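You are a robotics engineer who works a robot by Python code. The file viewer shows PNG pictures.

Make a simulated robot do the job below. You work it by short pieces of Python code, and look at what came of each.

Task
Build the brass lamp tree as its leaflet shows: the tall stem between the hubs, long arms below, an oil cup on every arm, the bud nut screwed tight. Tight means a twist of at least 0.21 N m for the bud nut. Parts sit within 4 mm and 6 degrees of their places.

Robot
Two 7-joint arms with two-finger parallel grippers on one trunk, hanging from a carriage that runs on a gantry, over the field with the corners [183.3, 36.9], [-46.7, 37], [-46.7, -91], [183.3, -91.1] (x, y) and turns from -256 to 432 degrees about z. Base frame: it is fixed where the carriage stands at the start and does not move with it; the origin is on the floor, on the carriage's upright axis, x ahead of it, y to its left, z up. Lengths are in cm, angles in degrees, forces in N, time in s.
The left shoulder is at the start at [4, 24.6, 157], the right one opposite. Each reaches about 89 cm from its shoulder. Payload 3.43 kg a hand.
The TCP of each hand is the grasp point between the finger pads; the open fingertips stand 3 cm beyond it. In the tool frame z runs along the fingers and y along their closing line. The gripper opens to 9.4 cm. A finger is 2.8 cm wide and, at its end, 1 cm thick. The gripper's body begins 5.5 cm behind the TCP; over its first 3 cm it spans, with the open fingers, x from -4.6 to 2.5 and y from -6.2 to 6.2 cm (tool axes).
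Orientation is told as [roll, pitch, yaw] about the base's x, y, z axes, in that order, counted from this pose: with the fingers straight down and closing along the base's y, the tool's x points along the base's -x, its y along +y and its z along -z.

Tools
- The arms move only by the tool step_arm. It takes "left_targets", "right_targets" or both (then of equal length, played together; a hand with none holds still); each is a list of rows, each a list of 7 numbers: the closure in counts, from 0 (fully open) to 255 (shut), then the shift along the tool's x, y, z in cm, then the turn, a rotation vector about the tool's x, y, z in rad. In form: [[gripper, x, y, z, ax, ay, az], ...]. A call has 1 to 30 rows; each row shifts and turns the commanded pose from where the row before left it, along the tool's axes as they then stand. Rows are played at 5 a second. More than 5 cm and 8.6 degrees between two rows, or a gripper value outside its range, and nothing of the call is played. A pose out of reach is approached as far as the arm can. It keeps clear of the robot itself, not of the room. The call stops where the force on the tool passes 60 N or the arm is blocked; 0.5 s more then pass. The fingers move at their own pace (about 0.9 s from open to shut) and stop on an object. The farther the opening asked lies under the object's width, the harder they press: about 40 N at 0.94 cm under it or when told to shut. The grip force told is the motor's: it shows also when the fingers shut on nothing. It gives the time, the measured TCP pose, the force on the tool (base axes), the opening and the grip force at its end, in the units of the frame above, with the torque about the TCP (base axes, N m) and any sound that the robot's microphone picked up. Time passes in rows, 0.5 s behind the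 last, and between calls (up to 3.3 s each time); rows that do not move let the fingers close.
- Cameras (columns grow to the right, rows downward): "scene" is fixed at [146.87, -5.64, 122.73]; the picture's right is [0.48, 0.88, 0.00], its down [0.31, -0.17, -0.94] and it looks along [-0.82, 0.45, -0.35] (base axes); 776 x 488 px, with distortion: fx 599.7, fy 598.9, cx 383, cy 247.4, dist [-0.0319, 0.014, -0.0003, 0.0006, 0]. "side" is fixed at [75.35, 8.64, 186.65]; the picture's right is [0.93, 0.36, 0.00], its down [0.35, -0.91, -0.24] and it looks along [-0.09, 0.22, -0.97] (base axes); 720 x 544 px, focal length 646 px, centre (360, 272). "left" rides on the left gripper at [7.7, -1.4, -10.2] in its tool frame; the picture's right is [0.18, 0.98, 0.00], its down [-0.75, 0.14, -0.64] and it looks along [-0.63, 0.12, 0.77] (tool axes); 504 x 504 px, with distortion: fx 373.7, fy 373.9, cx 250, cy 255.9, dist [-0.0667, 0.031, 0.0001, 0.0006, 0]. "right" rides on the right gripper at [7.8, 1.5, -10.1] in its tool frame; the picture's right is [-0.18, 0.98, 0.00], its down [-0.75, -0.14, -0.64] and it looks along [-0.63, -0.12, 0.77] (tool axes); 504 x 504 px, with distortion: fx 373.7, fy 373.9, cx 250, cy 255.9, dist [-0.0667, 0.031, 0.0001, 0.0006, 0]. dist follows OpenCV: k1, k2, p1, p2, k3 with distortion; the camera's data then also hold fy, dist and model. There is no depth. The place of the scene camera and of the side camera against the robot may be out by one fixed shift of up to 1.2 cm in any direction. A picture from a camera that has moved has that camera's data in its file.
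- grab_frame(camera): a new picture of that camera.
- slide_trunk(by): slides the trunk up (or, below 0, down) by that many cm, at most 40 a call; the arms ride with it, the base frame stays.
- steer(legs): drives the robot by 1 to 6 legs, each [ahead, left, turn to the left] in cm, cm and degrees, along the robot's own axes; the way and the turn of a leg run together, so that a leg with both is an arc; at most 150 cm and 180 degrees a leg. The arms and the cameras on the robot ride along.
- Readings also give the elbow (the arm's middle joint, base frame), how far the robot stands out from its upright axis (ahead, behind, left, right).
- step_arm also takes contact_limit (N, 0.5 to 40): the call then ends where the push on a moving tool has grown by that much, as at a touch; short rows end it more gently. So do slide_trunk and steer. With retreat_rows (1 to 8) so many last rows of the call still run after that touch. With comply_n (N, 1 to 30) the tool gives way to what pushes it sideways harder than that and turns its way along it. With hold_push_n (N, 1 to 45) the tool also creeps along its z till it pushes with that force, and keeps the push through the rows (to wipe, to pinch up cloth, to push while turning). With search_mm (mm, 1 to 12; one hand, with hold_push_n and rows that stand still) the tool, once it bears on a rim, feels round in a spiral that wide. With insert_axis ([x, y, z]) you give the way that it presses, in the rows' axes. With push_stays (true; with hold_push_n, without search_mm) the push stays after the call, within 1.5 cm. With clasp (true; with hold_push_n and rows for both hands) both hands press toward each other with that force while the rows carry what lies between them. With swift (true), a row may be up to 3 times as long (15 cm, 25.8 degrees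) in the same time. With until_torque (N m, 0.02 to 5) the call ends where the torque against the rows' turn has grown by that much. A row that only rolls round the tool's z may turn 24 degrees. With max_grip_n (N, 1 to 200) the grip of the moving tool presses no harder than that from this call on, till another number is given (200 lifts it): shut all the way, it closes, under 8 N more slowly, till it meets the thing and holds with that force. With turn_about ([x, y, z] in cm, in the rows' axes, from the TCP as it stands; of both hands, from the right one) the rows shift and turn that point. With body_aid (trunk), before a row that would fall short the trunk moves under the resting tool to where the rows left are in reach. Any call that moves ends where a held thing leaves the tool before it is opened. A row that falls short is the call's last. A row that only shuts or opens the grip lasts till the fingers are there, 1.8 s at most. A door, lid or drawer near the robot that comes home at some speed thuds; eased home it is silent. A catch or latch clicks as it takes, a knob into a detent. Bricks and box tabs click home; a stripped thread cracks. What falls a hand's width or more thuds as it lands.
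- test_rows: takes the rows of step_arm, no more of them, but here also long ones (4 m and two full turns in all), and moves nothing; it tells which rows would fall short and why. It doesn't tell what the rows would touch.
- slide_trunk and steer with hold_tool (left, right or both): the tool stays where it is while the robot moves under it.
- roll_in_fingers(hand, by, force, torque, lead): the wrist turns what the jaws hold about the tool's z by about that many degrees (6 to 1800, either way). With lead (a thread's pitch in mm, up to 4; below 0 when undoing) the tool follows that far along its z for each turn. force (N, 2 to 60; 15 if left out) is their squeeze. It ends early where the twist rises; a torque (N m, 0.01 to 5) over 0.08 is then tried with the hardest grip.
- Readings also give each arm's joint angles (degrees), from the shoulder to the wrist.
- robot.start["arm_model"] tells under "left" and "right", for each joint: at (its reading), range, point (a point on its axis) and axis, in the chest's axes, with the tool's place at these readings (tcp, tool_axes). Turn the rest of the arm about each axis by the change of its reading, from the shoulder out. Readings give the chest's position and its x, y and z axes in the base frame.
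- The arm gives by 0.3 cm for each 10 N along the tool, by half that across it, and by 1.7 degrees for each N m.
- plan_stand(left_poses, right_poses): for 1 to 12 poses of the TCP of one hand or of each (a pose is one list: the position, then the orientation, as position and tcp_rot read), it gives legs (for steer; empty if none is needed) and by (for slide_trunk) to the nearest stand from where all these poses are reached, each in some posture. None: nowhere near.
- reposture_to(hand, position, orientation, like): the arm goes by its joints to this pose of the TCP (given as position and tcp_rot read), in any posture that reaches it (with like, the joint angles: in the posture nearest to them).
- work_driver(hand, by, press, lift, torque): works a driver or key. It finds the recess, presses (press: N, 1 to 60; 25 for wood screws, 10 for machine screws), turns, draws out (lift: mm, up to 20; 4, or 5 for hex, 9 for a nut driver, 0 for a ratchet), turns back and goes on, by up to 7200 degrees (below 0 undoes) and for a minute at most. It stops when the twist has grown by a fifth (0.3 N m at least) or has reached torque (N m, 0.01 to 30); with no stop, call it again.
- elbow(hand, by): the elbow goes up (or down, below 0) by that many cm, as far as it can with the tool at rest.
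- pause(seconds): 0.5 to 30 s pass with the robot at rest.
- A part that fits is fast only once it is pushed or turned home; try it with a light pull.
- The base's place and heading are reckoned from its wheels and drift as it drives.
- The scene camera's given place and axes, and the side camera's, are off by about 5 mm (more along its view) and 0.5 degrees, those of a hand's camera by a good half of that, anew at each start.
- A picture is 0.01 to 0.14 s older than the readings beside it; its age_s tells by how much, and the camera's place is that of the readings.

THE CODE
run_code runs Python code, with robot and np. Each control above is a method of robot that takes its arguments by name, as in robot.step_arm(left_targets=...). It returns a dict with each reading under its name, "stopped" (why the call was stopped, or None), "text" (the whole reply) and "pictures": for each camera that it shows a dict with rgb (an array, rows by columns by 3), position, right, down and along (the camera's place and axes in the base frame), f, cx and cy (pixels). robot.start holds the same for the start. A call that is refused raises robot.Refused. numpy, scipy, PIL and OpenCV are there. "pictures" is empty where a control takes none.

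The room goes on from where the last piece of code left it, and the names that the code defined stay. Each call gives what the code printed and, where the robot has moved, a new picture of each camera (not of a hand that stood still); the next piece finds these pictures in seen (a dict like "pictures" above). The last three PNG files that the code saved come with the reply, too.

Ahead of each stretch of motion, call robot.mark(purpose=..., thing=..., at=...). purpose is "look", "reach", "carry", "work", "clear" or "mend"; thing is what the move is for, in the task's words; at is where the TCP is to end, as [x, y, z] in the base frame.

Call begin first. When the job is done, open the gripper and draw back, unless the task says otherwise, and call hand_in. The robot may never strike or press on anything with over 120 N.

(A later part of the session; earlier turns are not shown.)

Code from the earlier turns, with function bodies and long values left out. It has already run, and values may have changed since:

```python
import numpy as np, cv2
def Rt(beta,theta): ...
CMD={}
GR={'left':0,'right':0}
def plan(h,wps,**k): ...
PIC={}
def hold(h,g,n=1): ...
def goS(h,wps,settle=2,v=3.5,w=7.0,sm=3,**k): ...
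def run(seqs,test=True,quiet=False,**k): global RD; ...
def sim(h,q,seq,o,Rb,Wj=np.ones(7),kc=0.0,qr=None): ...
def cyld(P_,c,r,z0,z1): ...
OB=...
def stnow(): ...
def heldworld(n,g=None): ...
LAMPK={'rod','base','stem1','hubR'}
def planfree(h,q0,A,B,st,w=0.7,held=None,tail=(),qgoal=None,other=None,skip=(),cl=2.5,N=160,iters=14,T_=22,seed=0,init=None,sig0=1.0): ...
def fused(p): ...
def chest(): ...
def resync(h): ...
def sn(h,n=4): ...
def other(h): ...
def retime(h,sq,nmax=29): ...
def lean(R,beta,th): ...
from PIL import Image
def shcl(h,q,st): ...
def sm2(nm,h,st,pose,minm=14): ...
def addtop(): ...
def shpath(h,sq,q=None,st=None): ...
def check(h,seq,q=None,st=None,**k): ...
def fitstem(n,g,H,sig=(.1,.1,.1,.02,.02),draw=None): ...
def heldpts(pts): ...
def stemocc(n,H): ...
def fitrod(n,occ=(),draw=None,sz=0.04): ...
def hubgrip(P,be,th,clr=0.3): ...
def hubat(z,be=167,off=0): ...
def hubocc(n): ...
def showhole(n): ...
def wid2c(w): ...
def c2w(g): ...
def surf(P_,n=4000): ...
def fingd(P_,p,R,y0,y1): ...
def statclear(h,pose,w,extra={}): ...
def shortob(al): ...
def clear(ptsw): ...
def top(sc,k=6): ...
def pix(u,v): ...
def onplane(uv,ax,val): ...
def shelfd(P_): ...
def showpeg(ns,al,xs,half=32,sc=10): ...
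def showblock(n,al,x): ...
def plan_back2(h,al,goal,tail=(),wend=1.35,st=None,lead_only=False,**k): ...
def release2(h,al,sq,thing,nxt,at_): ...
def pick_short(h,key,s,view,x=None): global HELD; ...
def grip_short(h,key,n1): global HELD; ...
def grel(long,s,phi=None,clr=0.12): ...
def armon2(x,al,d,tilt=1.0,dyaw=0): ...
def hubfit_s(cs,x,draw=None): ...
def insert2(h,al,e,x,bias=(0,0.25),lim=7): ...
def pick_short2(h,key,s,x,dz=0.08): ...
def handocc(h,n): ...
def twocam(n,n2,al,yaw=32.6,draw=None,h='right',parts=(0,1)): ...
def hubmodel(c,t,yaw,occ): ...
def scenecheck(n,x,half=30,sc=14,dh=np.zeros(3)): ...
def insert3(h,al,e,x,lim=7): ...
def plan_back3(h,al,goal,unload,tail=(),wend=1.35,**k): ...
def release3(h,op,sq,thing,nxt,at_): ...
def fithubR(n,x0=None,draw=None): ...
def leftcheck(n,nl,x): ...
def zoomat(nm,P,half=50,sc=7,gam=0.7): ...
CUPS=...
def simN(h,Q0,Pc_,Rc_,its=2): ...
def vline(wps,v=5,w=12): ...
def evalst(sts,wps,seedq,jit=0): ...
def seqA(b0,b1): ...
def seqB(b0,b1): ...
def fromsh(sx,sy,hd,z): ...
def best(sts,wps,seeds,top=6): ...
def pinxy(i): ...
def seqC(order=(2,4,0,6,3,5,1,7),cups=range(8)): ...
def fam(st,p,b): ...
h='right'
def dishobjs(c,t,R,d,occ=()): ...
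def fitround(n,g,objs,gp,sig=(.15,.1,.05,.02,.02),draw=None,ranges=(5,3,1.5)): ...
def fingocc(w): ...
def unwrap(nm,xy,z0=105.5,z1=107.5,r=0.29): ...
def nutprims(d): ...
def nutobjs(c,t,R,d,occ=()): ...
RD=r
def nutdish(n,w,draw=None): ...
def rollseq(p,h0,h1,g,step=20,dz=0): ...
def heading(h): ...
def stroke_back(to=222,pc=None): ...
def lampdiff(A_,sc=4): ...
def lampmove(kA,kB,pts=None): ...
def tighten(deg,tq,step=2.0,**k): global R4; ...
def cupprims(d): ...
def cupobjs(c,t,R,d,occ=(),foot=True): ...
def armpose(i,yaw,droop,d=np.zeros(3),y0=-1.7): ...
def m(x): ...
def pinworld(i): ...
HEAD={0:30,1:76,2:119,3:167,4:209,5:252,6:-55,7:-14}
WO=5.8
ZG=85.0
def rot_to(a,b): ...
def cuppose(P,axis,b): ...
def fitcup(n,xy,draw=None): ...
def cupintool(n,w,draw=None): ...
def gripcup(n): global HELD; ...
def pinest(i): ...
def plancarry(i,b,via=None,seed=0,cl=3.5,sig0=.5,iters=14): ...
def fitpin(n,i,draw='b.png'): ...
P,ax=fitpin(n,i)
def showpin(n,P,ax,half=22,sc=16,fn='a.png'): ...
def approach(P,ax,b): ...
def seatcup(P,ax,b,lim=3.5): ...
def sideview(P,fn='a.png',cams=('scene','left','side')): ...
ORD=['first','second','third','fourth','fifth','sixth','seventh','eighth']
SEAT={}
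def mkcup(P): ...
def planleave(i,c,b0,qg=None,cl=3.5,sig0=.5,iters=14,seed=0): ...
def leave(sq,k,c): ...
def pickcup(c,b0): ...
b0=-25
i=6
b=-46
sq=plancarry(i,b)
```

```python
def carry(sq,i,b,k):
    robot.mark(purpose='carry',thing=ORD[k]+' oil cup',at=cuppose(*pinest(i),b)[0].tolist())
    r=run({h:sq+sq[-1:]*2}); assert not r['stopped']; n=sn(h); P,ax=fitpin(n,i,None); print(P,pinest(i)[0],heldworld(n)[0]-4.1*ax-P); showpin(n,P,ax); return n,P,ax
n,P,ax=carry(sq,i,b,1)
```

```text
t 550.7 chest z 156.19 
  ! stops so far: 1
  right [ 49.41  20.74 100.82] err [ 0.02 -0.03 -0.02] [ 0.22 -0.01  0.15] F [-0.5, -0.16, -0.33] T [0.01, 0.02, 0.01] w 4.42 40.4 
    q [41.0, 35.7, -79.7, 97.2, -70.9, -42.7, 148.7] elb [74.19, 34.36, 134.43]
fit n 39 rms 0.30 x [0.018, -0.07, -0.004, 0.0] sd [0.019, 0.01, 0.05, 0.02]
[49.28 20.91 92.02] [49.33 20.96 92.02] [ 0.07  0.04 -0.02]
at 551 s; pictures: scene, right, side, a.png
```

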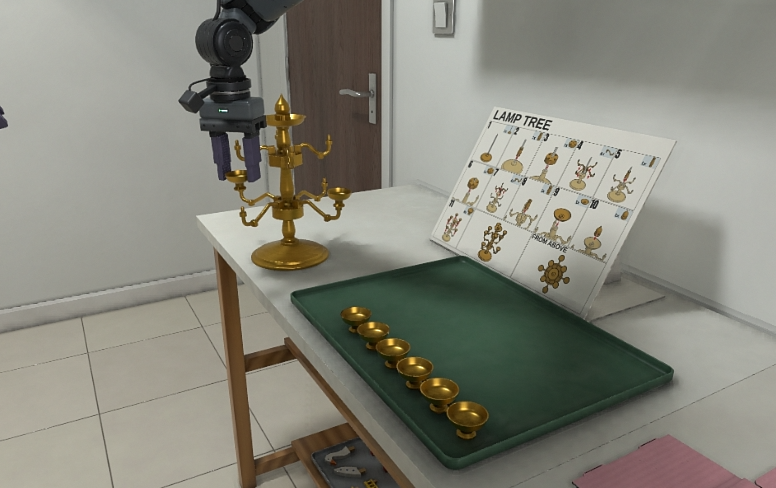

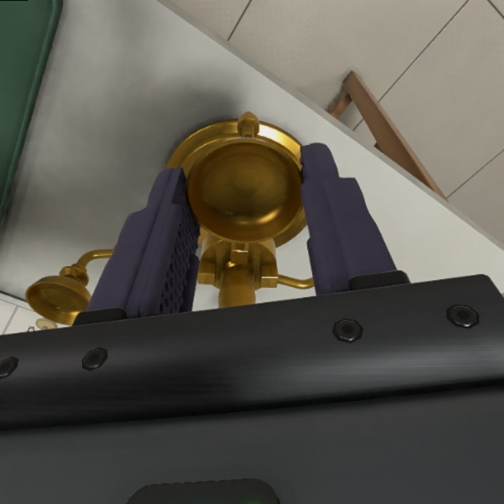

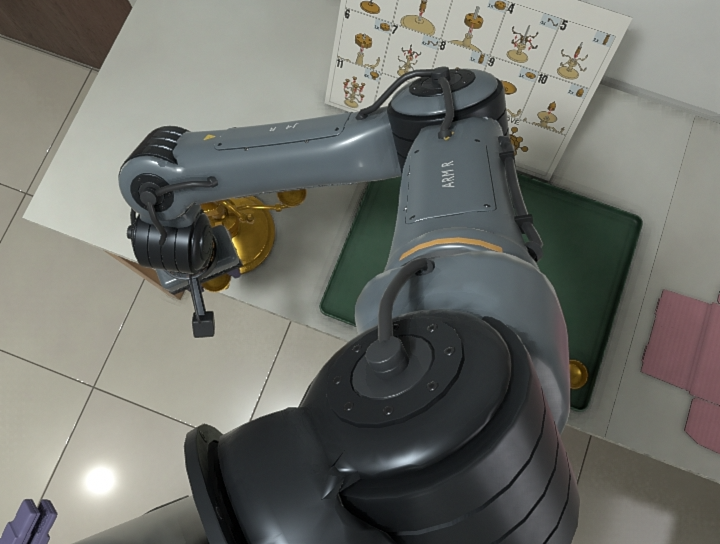

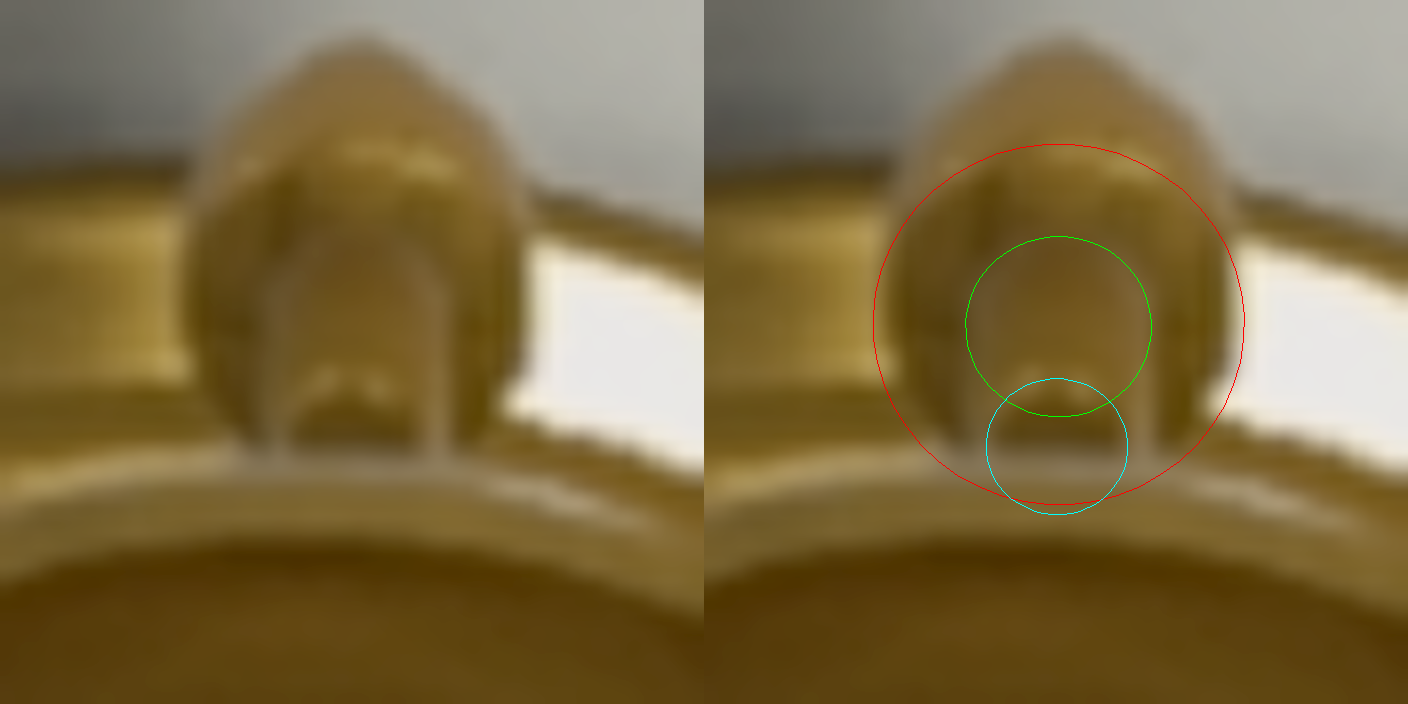

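```python
def seatcup(P,ax,b,lim=3.5):
    resync(h); r=goS(h,[(*cuppose(P+1.1*ax,ax,b),255,0.13),(*cuppose(P+0.6*ax,ax,b),255,0.17),(*cuppose(P+0.1*ax,ax,b),255,0.25),(*cuppose(P-0.32*ax,ax,b),255,0.11)],sm=1,settle=1,contact_limit=lim)
    n=sn(h); t,Rr=heldworld(n); print('foot - collar',t-P,'along',round((t-P)@ax,2)); return r,n
e=approach(P,ax,b); r,n=seatcup(P,ax,b); sideview(P)
```

```text
hover error [ 0.01 -0.01  0.09]
t 555.3 chest z 156.49 
  ! stops so far: 1 
  ! stopped in row 13 (right hand): the force on the tool changed by as much as was asked; the commanded pose now lies on the row's line, as far along as the tool got
  right [49.25 20.84 96.59] err [0. 0. 0.] [0. 0. 0.] F [-0.9, 0.4, 2.0] T [0.03, 0.02, 0.02] w 4.42 39.6 
    q [39.0, 33.8, -82.4, 89.5, -61.1, -42.0, 140.2] elb [73.9, 33.42, 133.51]
foot - collar [-0.02 -0.01 -0.15] along -0.15
at 555 s; pictures: scene, right, side, a.png
```

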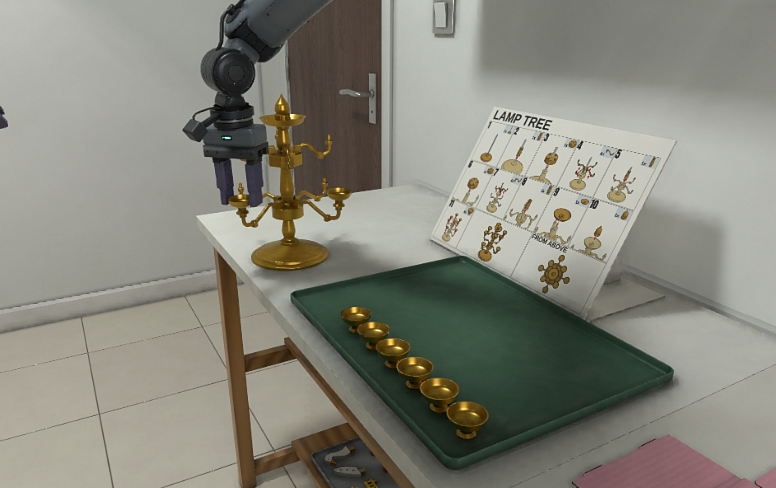

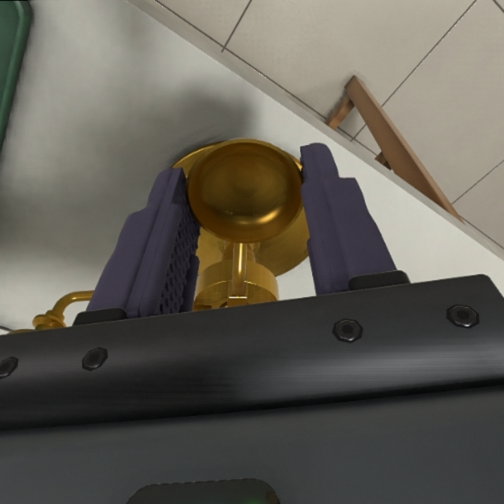

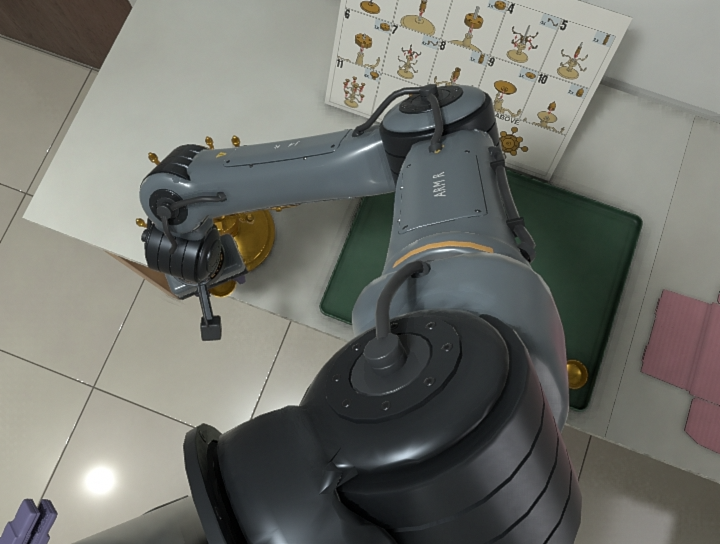

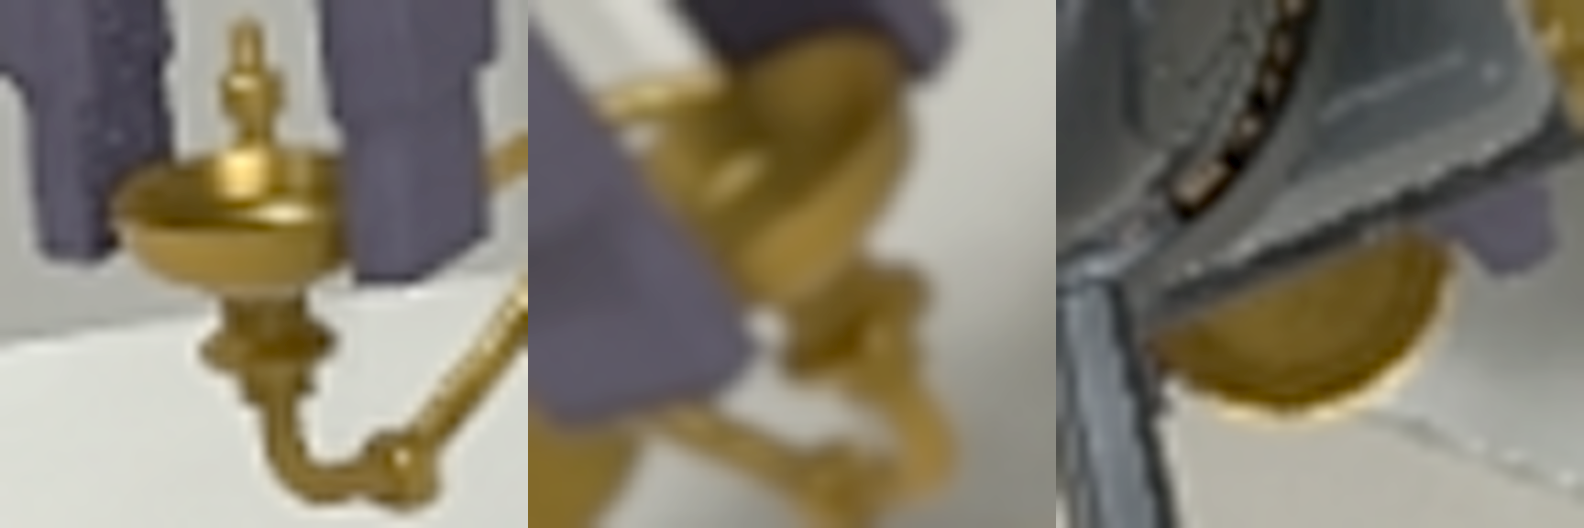

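```python
b0=25; sq=planleave(6,2,b0); r=leave(sq,1,2); n=pickcup(2,b0); i=2; b=HEAD[2]
print(statclear(h,cuppose(*pinest(i),b),WO)); sq=plancarry(i,b,iters=18); sideview(SEAT[6])
```

```text
plan cost 23.6 clear 1.7 margin 18 [[54, 21, 101], [59, 22, 100], [63, 24, 96], [68, 26, 93], [73, 27, 91]]
 rows 16 min margin 18 (j5 row 3) max err 0.00 end q [  31.   63. -106.   93.  -18.  -26.   43.] elbow [ 90.  37. 140.] max dq 11
   near: fing-C6 0.6@0, fing-A302 2.2@0, body-A347 2.7@0, box-A257 3.0@0, fing-cup2 3.1@15, box-dishL 3.2@0, fing-cup3 3.3@15
   shelf 15.3@11 elbow [ 89.  37. 140.] min j2 34
open 5.88 [0.2, 0.4, 0.3]
t 559.5 chest z 156.52 
  ! stops so far: 1
  right [77.07 28.43 88.68] err [ 0.01 -0.05 -0.12] [-0.06  0.04 -0.22] F [-0.07, -0.15, 0.04] T [0.01, -0.03, 0.03] w 5.88 0.1 
    q [30.4, 62.4, -105.7, 92.7, -18.2, -26.0, 43.4] elb [89.3, 36.99, 140.25]
fit n 202 rms 0.11 x [-0.081, 0.036, 8.317] sd [0.007, 0.003, 0.014]
cup at [77.   28.35 80.36]
fit n 237 rms 0.15 x [0.026, 0.032, 4.68] sd [0.005, 0.003, 0.009]
t 562.3 chest z 156.52 
  ! stops so far: 1
  right [76.91 28.43 85.01] err [-0.03  0.03  0.  ] [-0.01 -0.01  0.13] F [0.03, 0.19, 0.14] T [0.0, 0.0, 0.01] w 4.37 40.1 
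    q [27.9, 56.8, -105.6, 84.0, -15.9, -23.1, 42.3] elb [87.9, 35.6, 137.33]
fit n 172 rms 0.17 x [0.029, -0.011, 4.668] sd [0.006, 0.004, 0.011]
fit n 172 rms 0.15 x [-0.012, -0.003, 0.023, -0.005, 0.004] sd [0.011, 0.004, 0.021, 0.004, 0.004]
held [ 0.   -0.01  4.69] axis [ 0.01 -0.   -1.  ] world [76.91 28.44 80.32] [0.   0.01 1.  ]
fing-A122 1.8, body-A77 2.9, box-dishL 3.2, box-A77 3.4, body-A167 3.7, wrist-dishL 3.9
 plan cost 34.5 clear 2.8 margin 25 [[72, 32, 90], [66, 38, 92], [61, 44, 95], [53, 47, 99], [44, 45, 101]]
 rows 20 min margin 29 (j3 row 19) max err 0.00 end q [  70.   17. -118.   43.  -54.   11.  -33.] elbow [ 59.  33. 144.] max dq 6
   near: held-tray 0.6@0, held-cup3 0.9@0, held-table 1.0@0, fing-cup3 1.4@0, fing-tray 2.4@0, fing-table 2.7@0, held-A122 2.8@19, held-A77 3.2@15, box-dishL 3.3@19
   shelf 9.8@13 elbow [ 71.  40. 145.] min j2 17
at 562 s; pictures: scene, right, side, b.png, a.png
```

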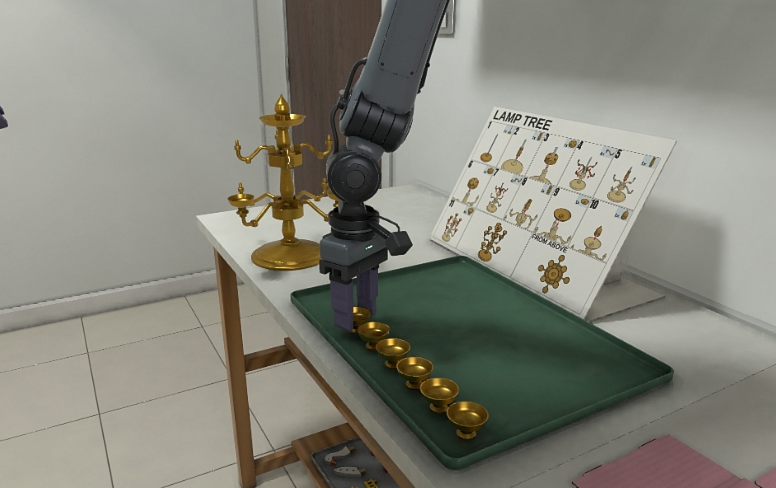

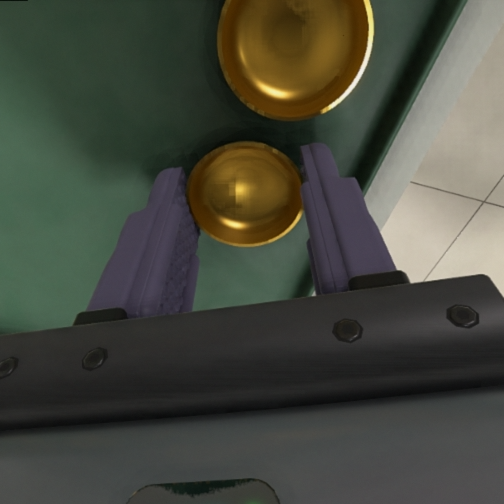

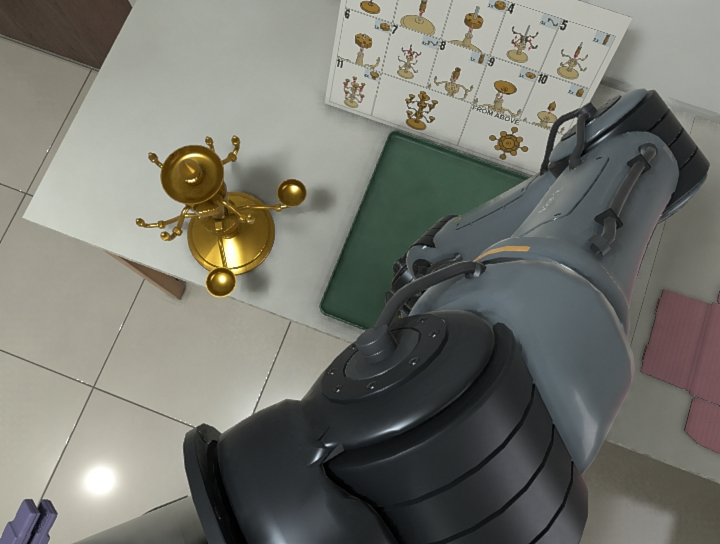

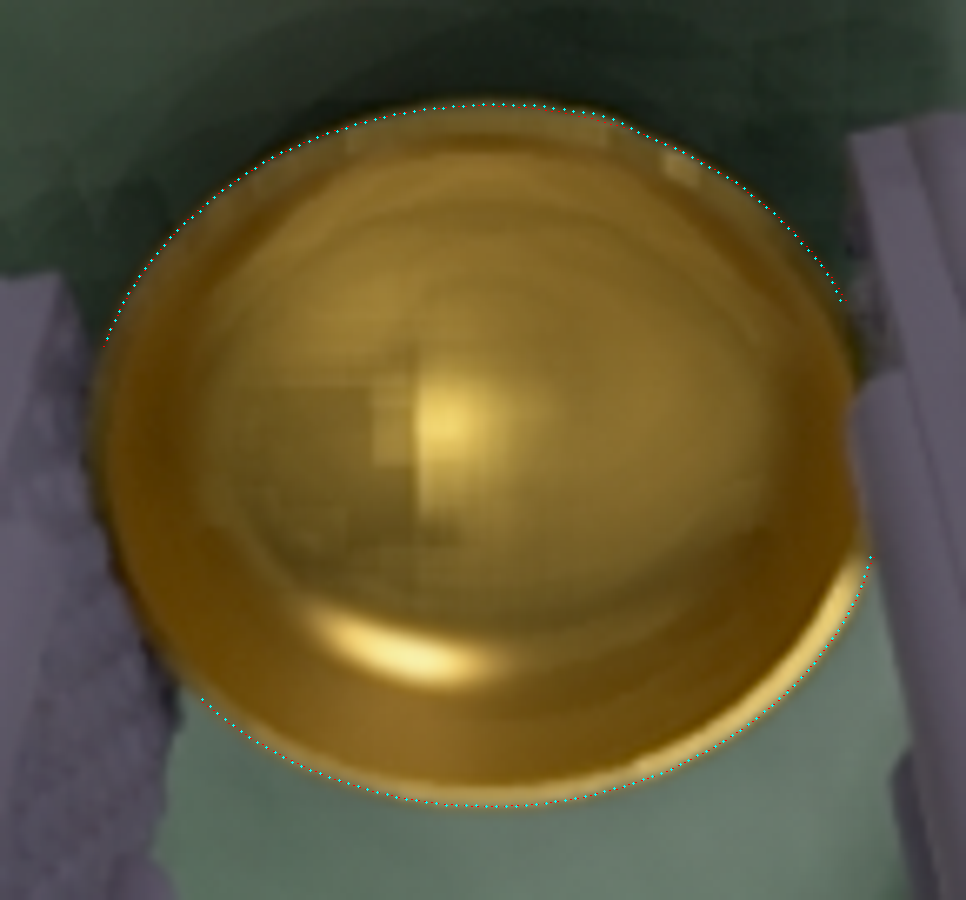

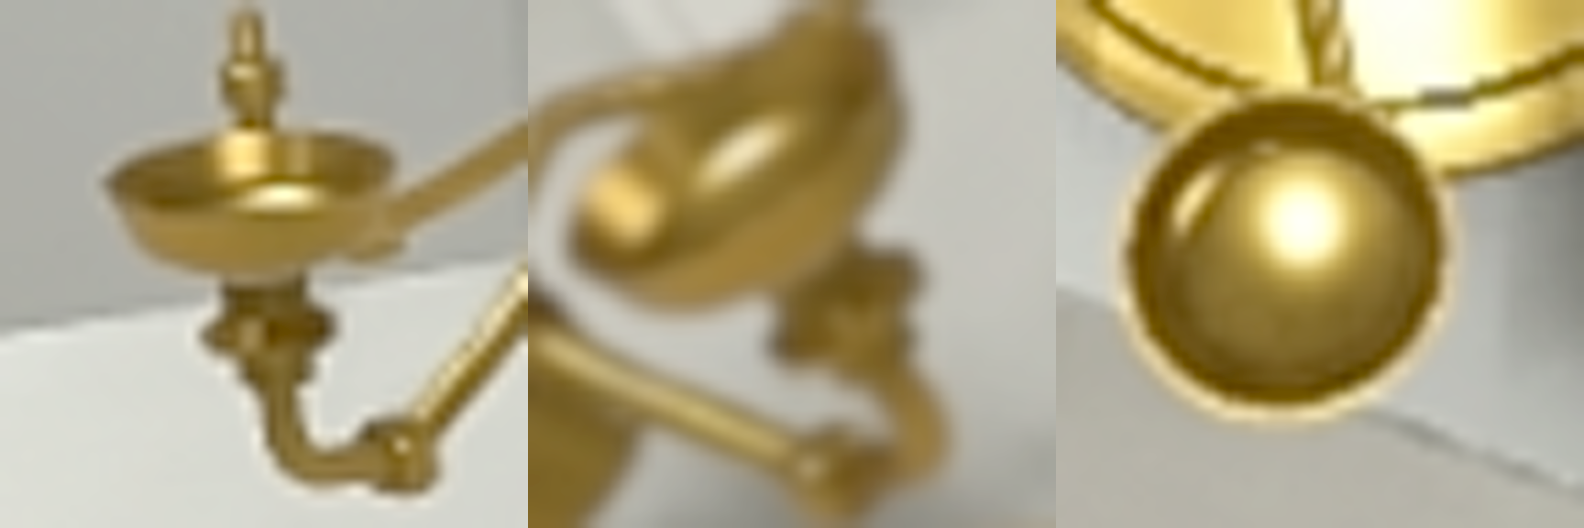

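```python
n,P,ax=carry(sq,i,b,2)
```

```text
t 566.8 chest z 156.23 
  ! stops so far: 1
  right [ 37.59  41.48 100.93] err [-0.   -0.09  0.1 ] [ 0.21 -0.11  0.12] F [-0.2, 0.02, -0.68] T [0.0, -0.03, 0.02] w 4.37 40.2 
    q [70.6, 17.6, -117.2, 44.1, -54.2, 10.0, -32.8] elb [59.29, 33.79, 144.1]
fit n 42 rms 0.32 x [0.062, 0.029, 0.003, -0.0] sd [0.018, 0.011, 0.05, 0.02]
[37.64 41.38 92.05] [37.7  41.34 92.05] [ 0.06 -0.12  0.1 ]
at 567 s; pictures: scene, right, side, a.png
```

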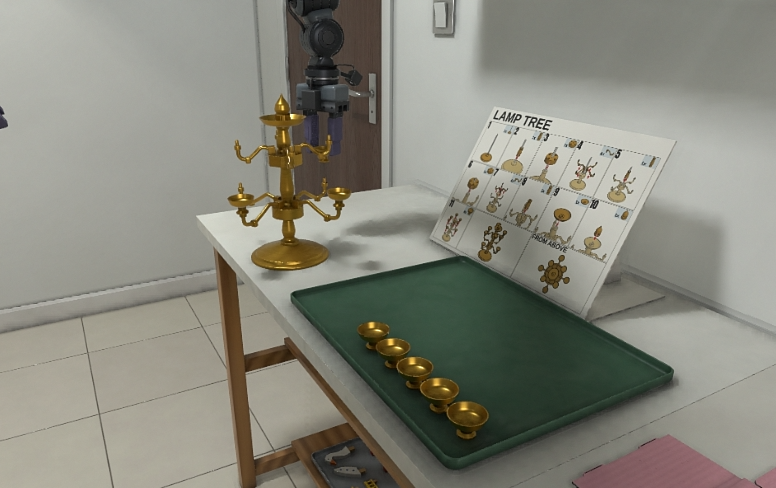

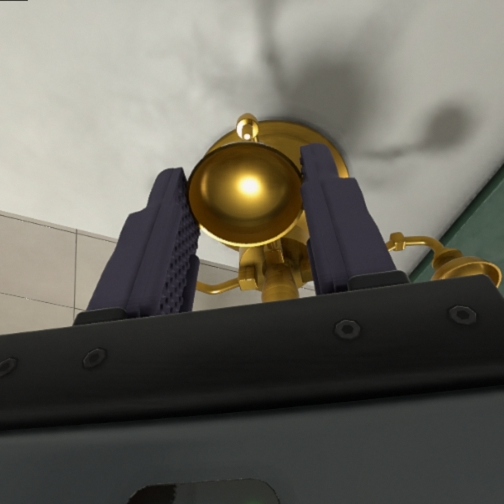

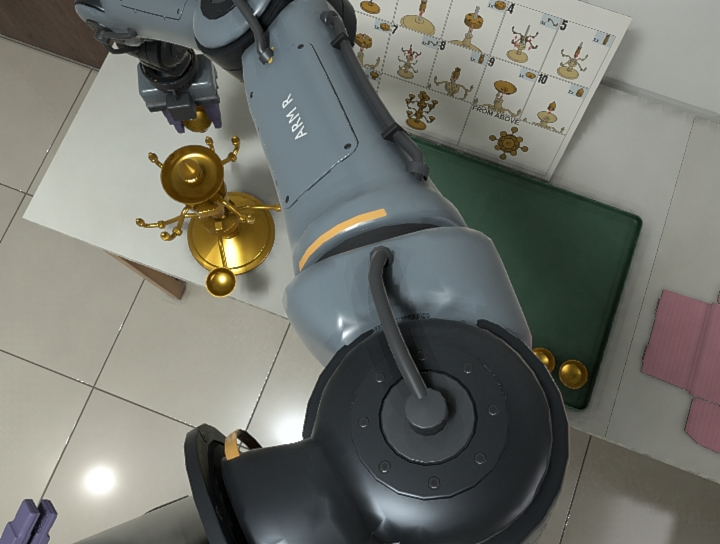

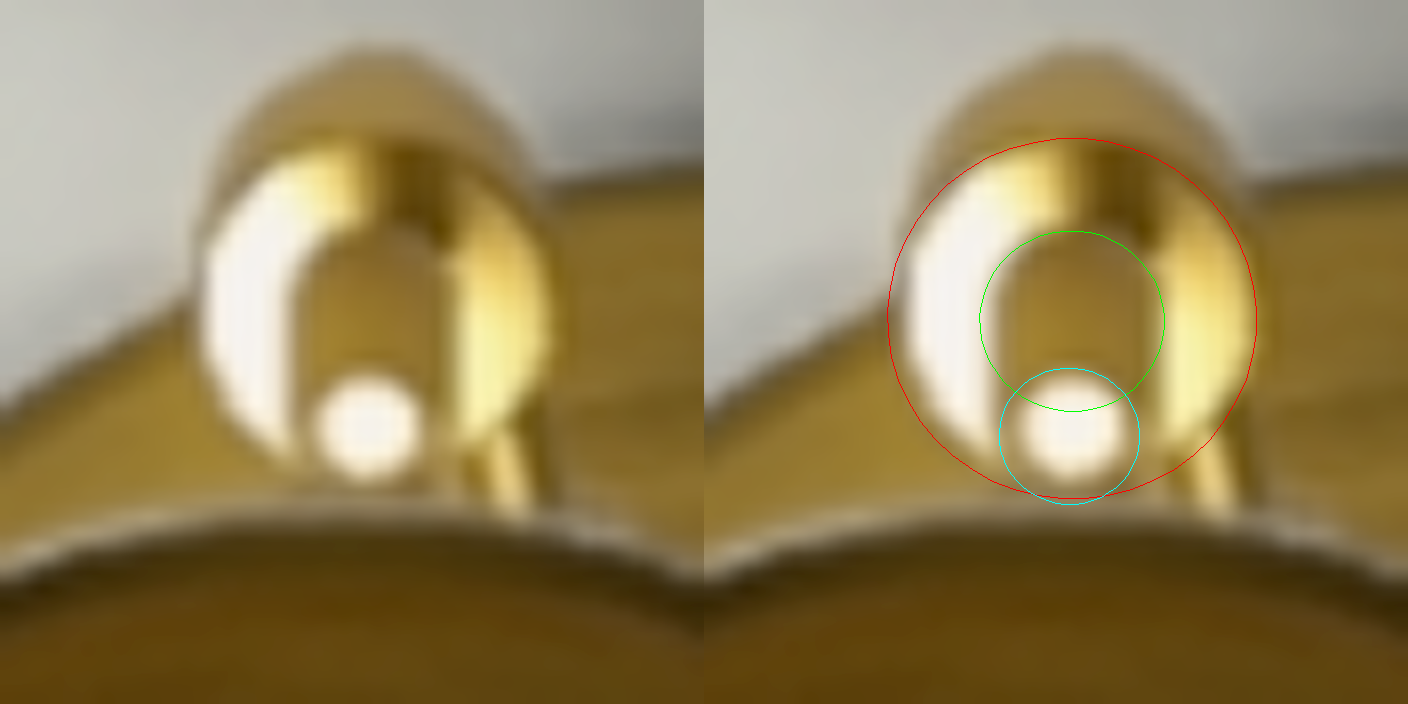

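```python
e=approach(P,ax,b); r,n=seatcup(P,ax,b); sideview(P)
```

```text
hover error [ 0.1   0.01 -0.15]
t 570.8 chest z 156.24 
  ! stops so far: 1
  right [37.48 41.35 96.5 ] err [-0.12 -0.14  0.08] [ 0.12 -0.2   0.13] F [0.7, 0.0, 0.8] T [-0.05, -0.06, 0.0] w 4.37 40.1 
    q [63.7, 8.4, -122.3, 25.4, -50.2, 18.3, -35.9] elb [57.16, 28.87, 139.42]
foot - collar [-0.1  -0.14 -0.24] along -0.24
at 571 s; pictures: scene, right, side, a.png
```

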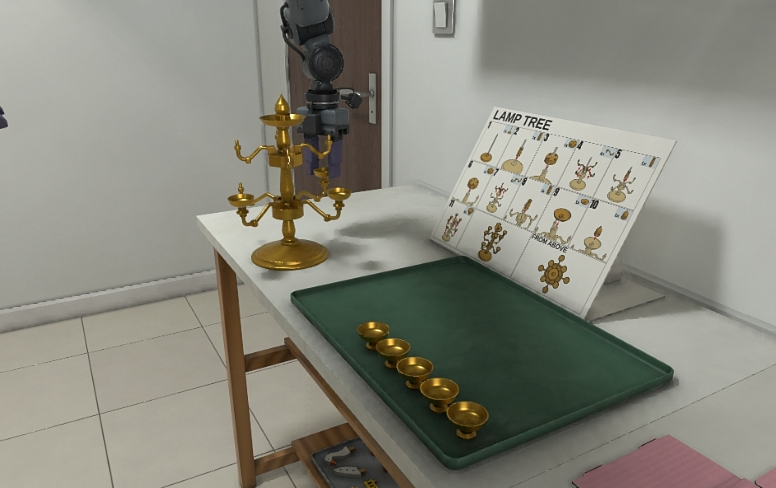

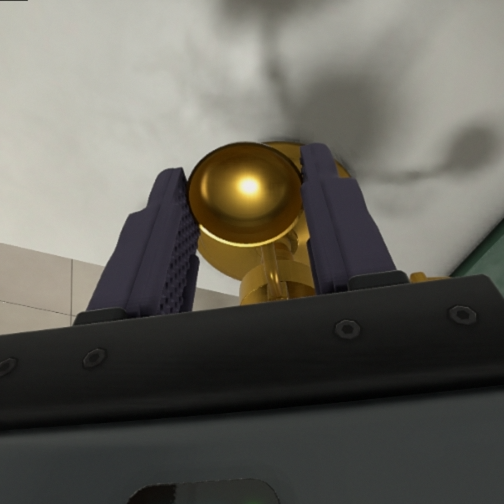

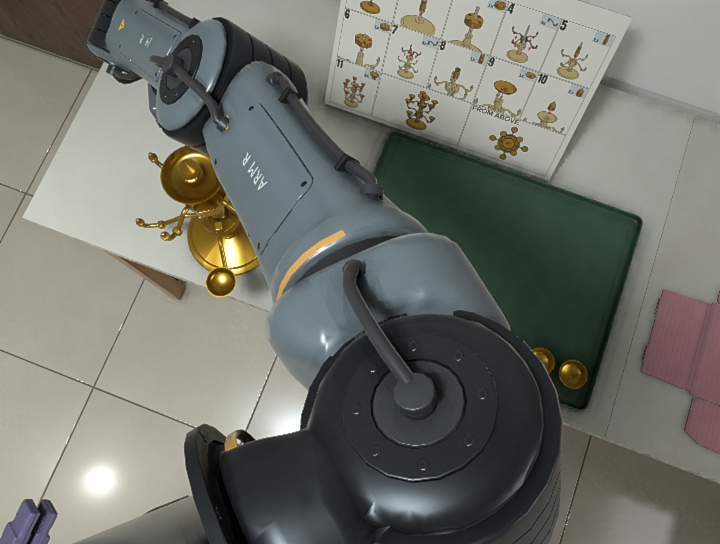

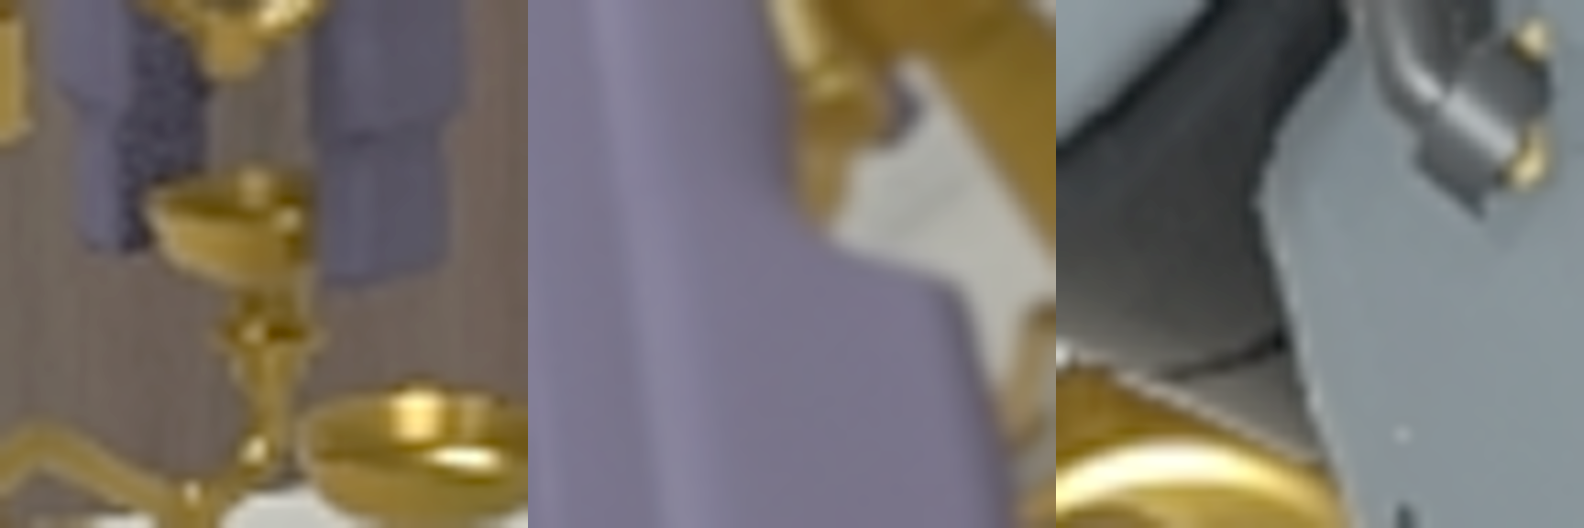

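```python
b0=160; sq=planleave(2,3,b0,iters=18); r=leave(sq,2,3); n=pickcup(3,b0); i=4; b=HEAD[4]
print(statclear(h,cuppose(*pinest(i),b),WO)); sq=plancarry(i,b,iters=20); sideview(SEAT[2])
```

```text
plan cost 33.8 clear 1.8 margin 26 [[45, 47, 101], [55, 48, 99], [65, 44, 94], [73, 38, 92], [78, 33, 91]]
 rows 22 min margin 26 (j3 row 21) max err 0.00 end q [  37.   65. -121.   94.   -8.  -24.  -92.] elbow [ 90.  38. 142.] max dq 8
   near: fing-C2 0.6@0, fing-A122 2.1@0, body-A77 2.9@0, box-A77 2.9@3, fing-cup3 3.1@21, box-dishL 3.2@0, fing-cup4 3.4@21, body-A167 3.6@0, wrist-dishL 3.9@0
   shelf 7.4@7 elbow [ 73.  40. 143.] min j2 10
open 5.87 [-0.3, 0.8, -1.1]
t 576.7 chest z 156.35 
  ! stops so far: 1
  right [82.5  28.3  88.66] err [ 0.04 -0.15 -0.14] [ 0.09  0.09 -0.2 ] F [-0.28, -0.41, -0.24] T [-0.01, -0.03, -0.02] w 5.87 0.1 
    q [37.0, 64.5, -122.5, 93.4, -7.4, -23.5, -90.9] elb [89.93, 37.6, 141.68]
fit n 202 rms 0.08 x [-0.082, 0.109, 8.409] sd [0.006, 0.003, 0.014]
cup at [82.6  28.39 80.25]
fit n 234 rms 0.10 x [-0.133, 0.004, 4.731] sd [0.005, 0.003, 0.009]
t 579.5 chest z 156.34 
  ! stops so far: 1
  right [82.44 28.33 85.04] err [-0.04 -0.02  0.01] [ 0.02  0.12 -0.12] F [-0.05, -0.11, 0.1] T [-0.01, 0.02, -0.02] w 4.42 40.0 
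    q [34.8, 58.2, -123.9, 84.8, -4.9, -20.4, -88.5] elb [88.12, 36.8, 139.06]
fit n 172 rms 0.10 x [-0.125, -0.004, 4.739] sd [0.006, 0.003, 0.011]
fit n 172 rms 0.08 x [0.005, 0.001, -0.01, 0.003, 0.001] sd [0.011, 0.004, 0.02, 0.004, 0.004]
held [-0.11  0.    4.73] axis [ 0. -0. -1.] world [82.53 28.29 80.31] [ 0. -0.  1.]
fing-A212 2.0, body-A167 3.1, box-dishL 3.5, box-A167 3.5, body-A257 3.9
 plan cost 31.0 clear 3.1 margin 23 [[75, 25, 91], [67, 23, 96], [59, 19, 100], [49, 14, 103], [39, 17, 103]]
 rows 23 min margin 23 (j3 row 1) max err 0.00 end q [  70.    7. -115.   57.  -58.   -3. -103.] elbow [ 55.  29. 143.] max dq 8
   near: held-tray 0.6@0, held-cup4 0.7@0, held-table 1.0@0, fing-cup4 1.3@0, fing-tray 2.4@0, held-A212 2.7@22, fing-table 2.7@0, held-A257 3.5@18, fing-A257 3.5@16
   shelf 12.5@9 elbow [ 78.  40. 143.] min j2 7
at 580 s; pictures: scene, right, side, b.png, a.png
```

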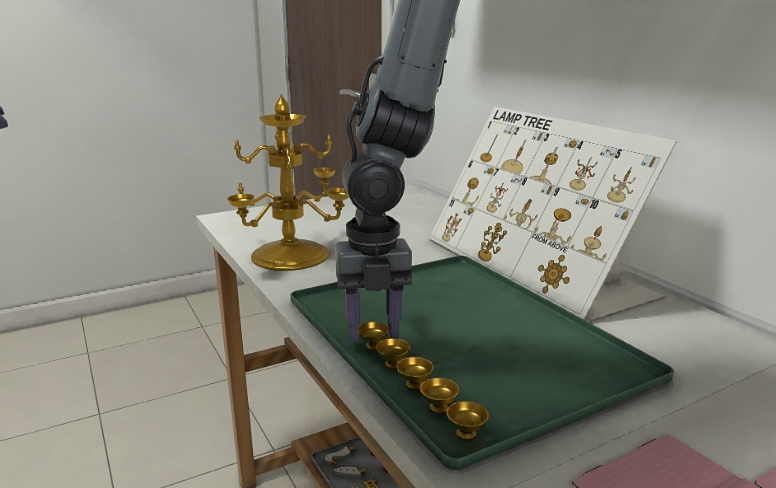

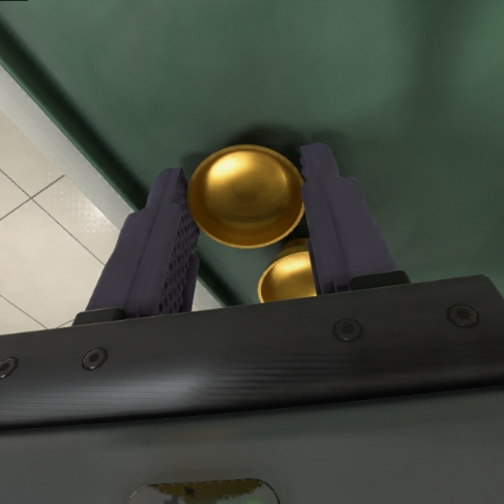

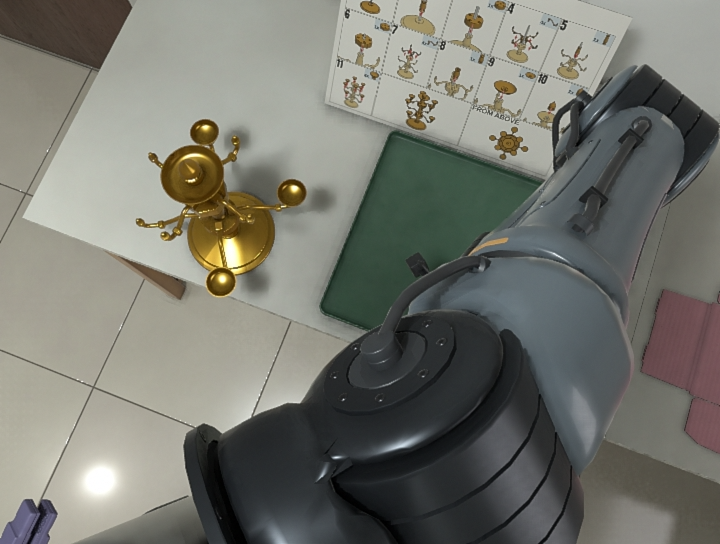

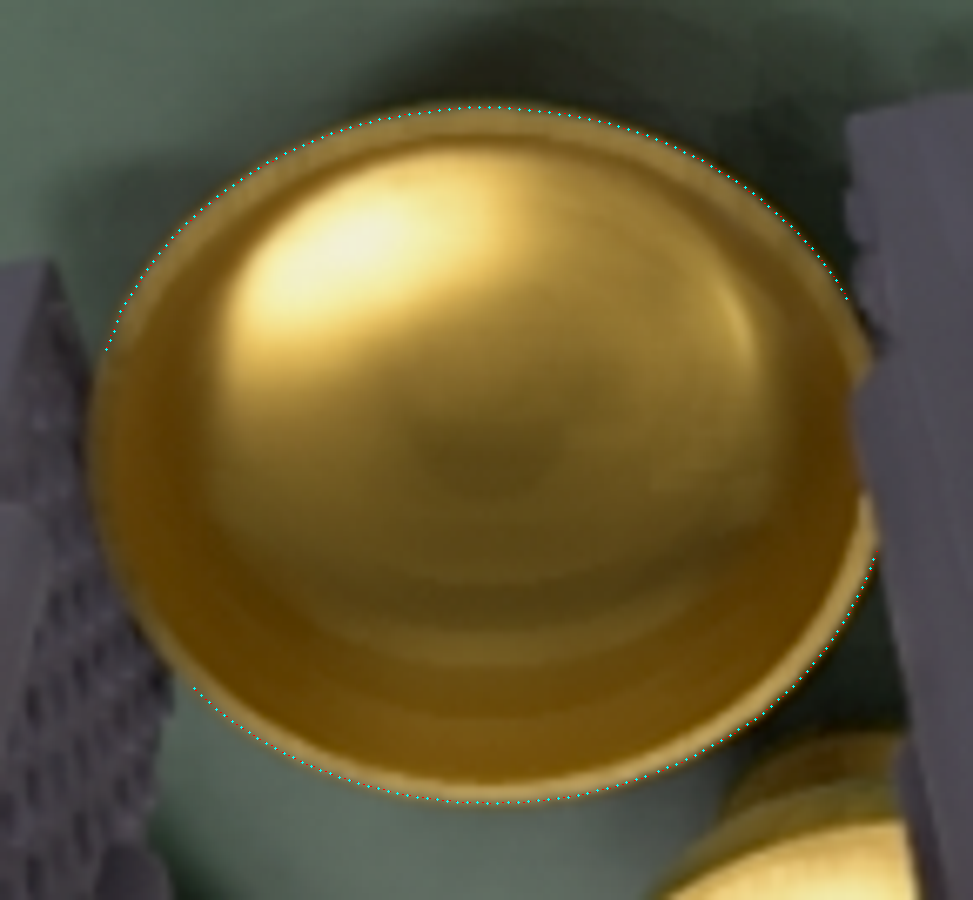

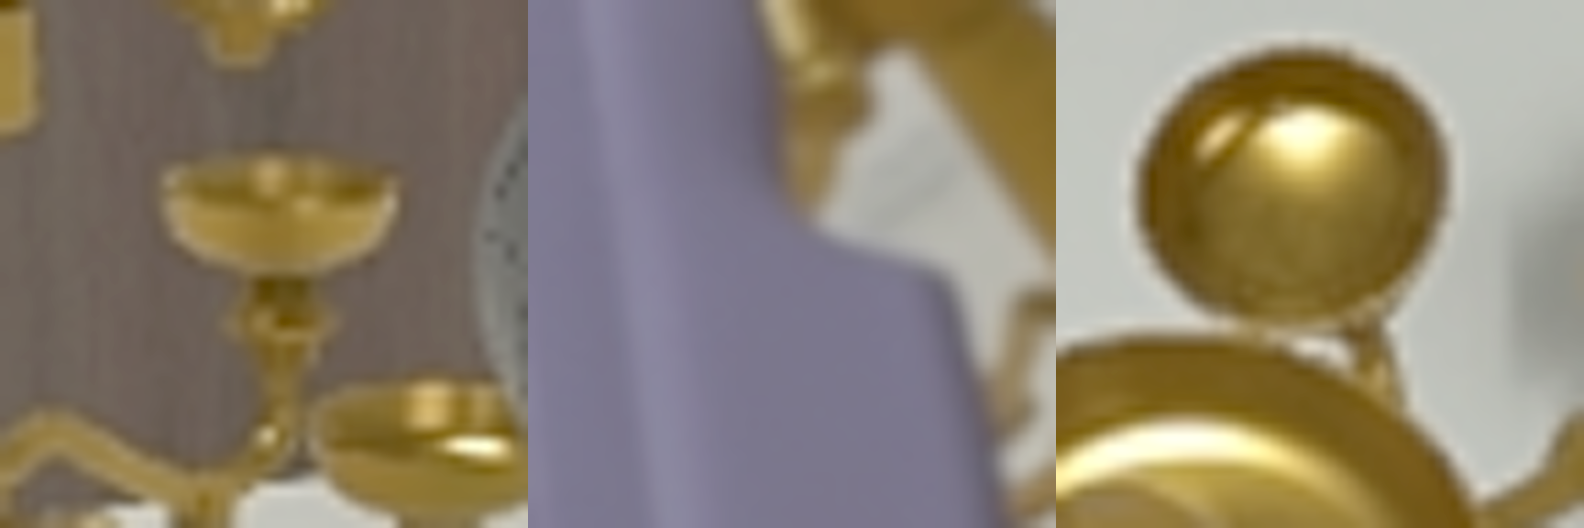

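```python
n,P,ax=carry(sq,i,b,3)
```

```text
t 584.8 chest z 156.52 
  ! stops so far: 1
  right [ 32.93  25.2  100.71] err [ 0.1   0.03 -0.1 ] [0.   0.1  0.28] F [0.02, 0.01, -0.12] T [0.01, 0.0, 0.0] w 4.42 39.9 
    q [69.4, 7.4, -114.6, 56.4, -58.4, -3.4, -104.1] elb [55.44, 28.96, 143.16]
fit n 35 rms 0.29 x [0.041, 0.027, -0.007, -0.001] sd [0.019, 0.012, 0.05, 0.02]
[33.2  25.33 91.98] [33.23 25.37 91.99] [ 0.12  0.08 -0.09]
at 585 s; pictures: scene, right, side, a.png
```

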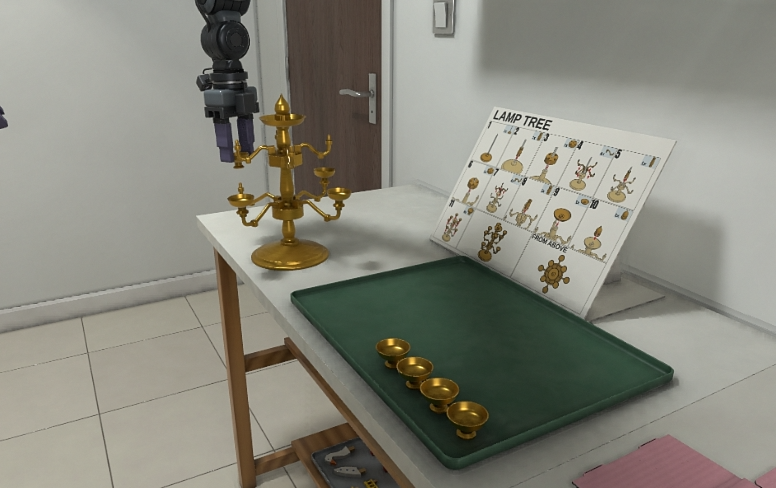

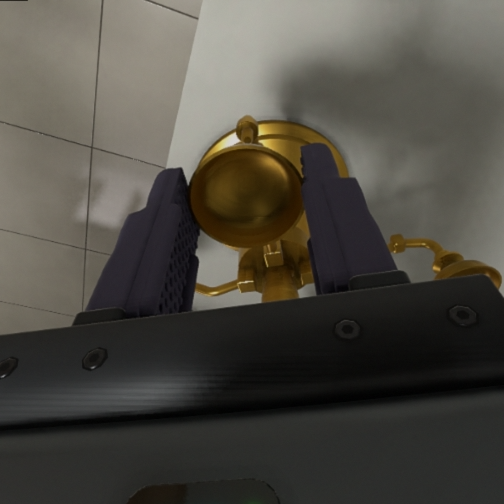

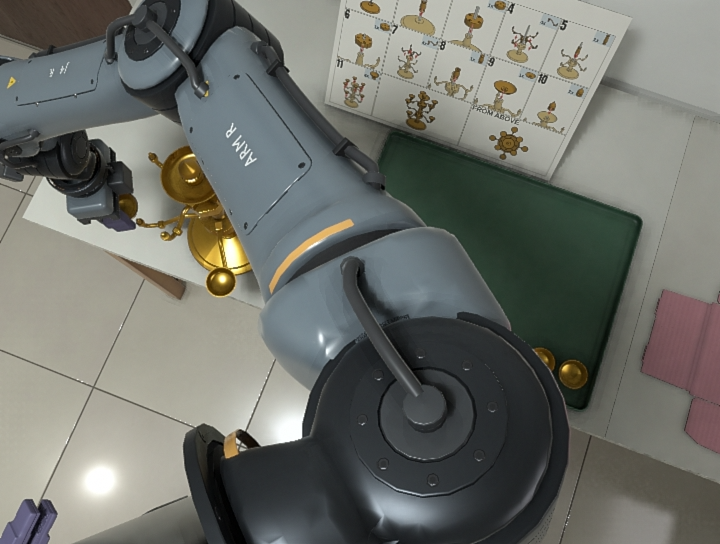

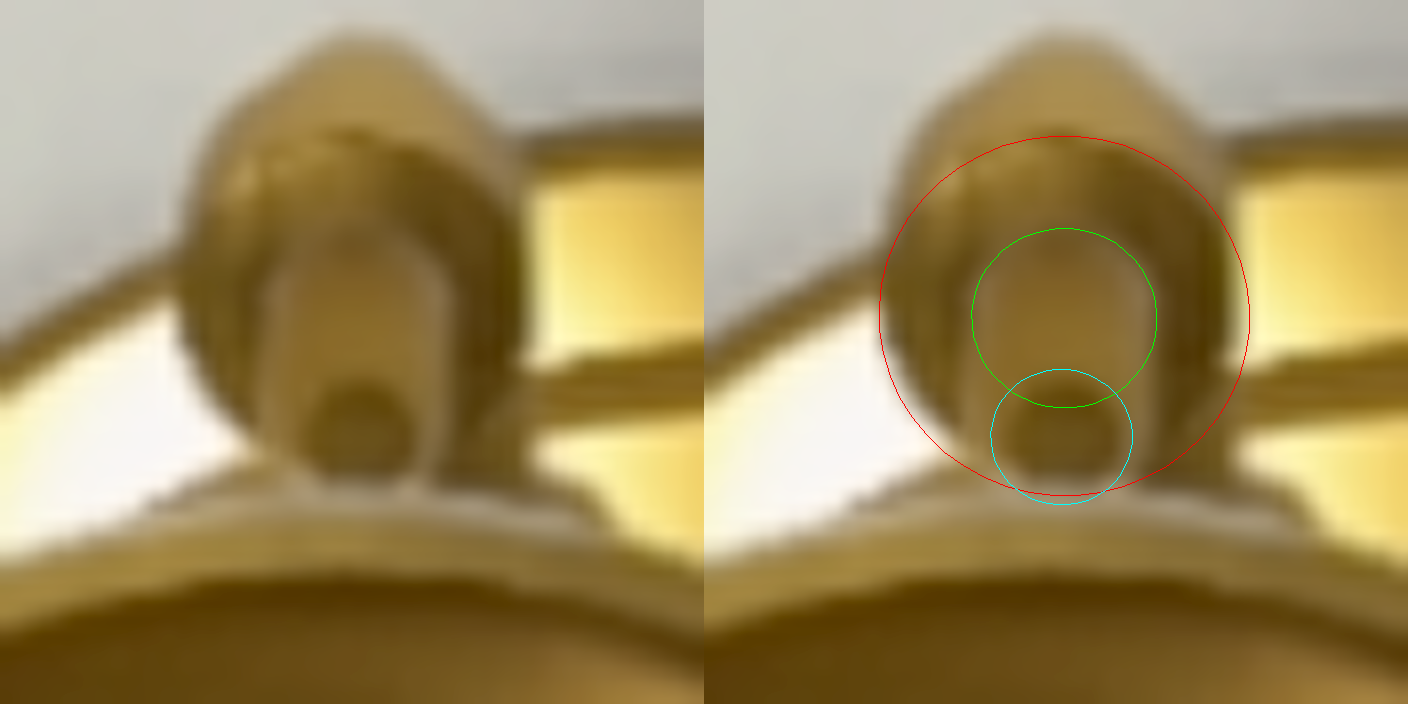

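```python
e=approach(P,ax,b); r,n=seatcup(P,ax,b); sideview(P)
```

```text
hover error [ 0.07  0.02 -0.01]
t 588.9 chest z 156.53 
  ! stops so far: 1
  right [32.91 25.14 96.52] err [-0.05 -0.07  0.14] [ 0.06 -0.07 -0.19] F [2.0, 1.1, 1.3] T [0.02, -0.08, -0.01] w 4.42 39.8 
    q [64.4, 2.5, -117.1, 44.9, -54.7, -0.6, -107.7] elb [54.64, 26.21, 140.67]
foot - collar [-0.04 -0.06 -0.18] along -0.18
at 589 s; pictures: scene, right, side, a.png
```

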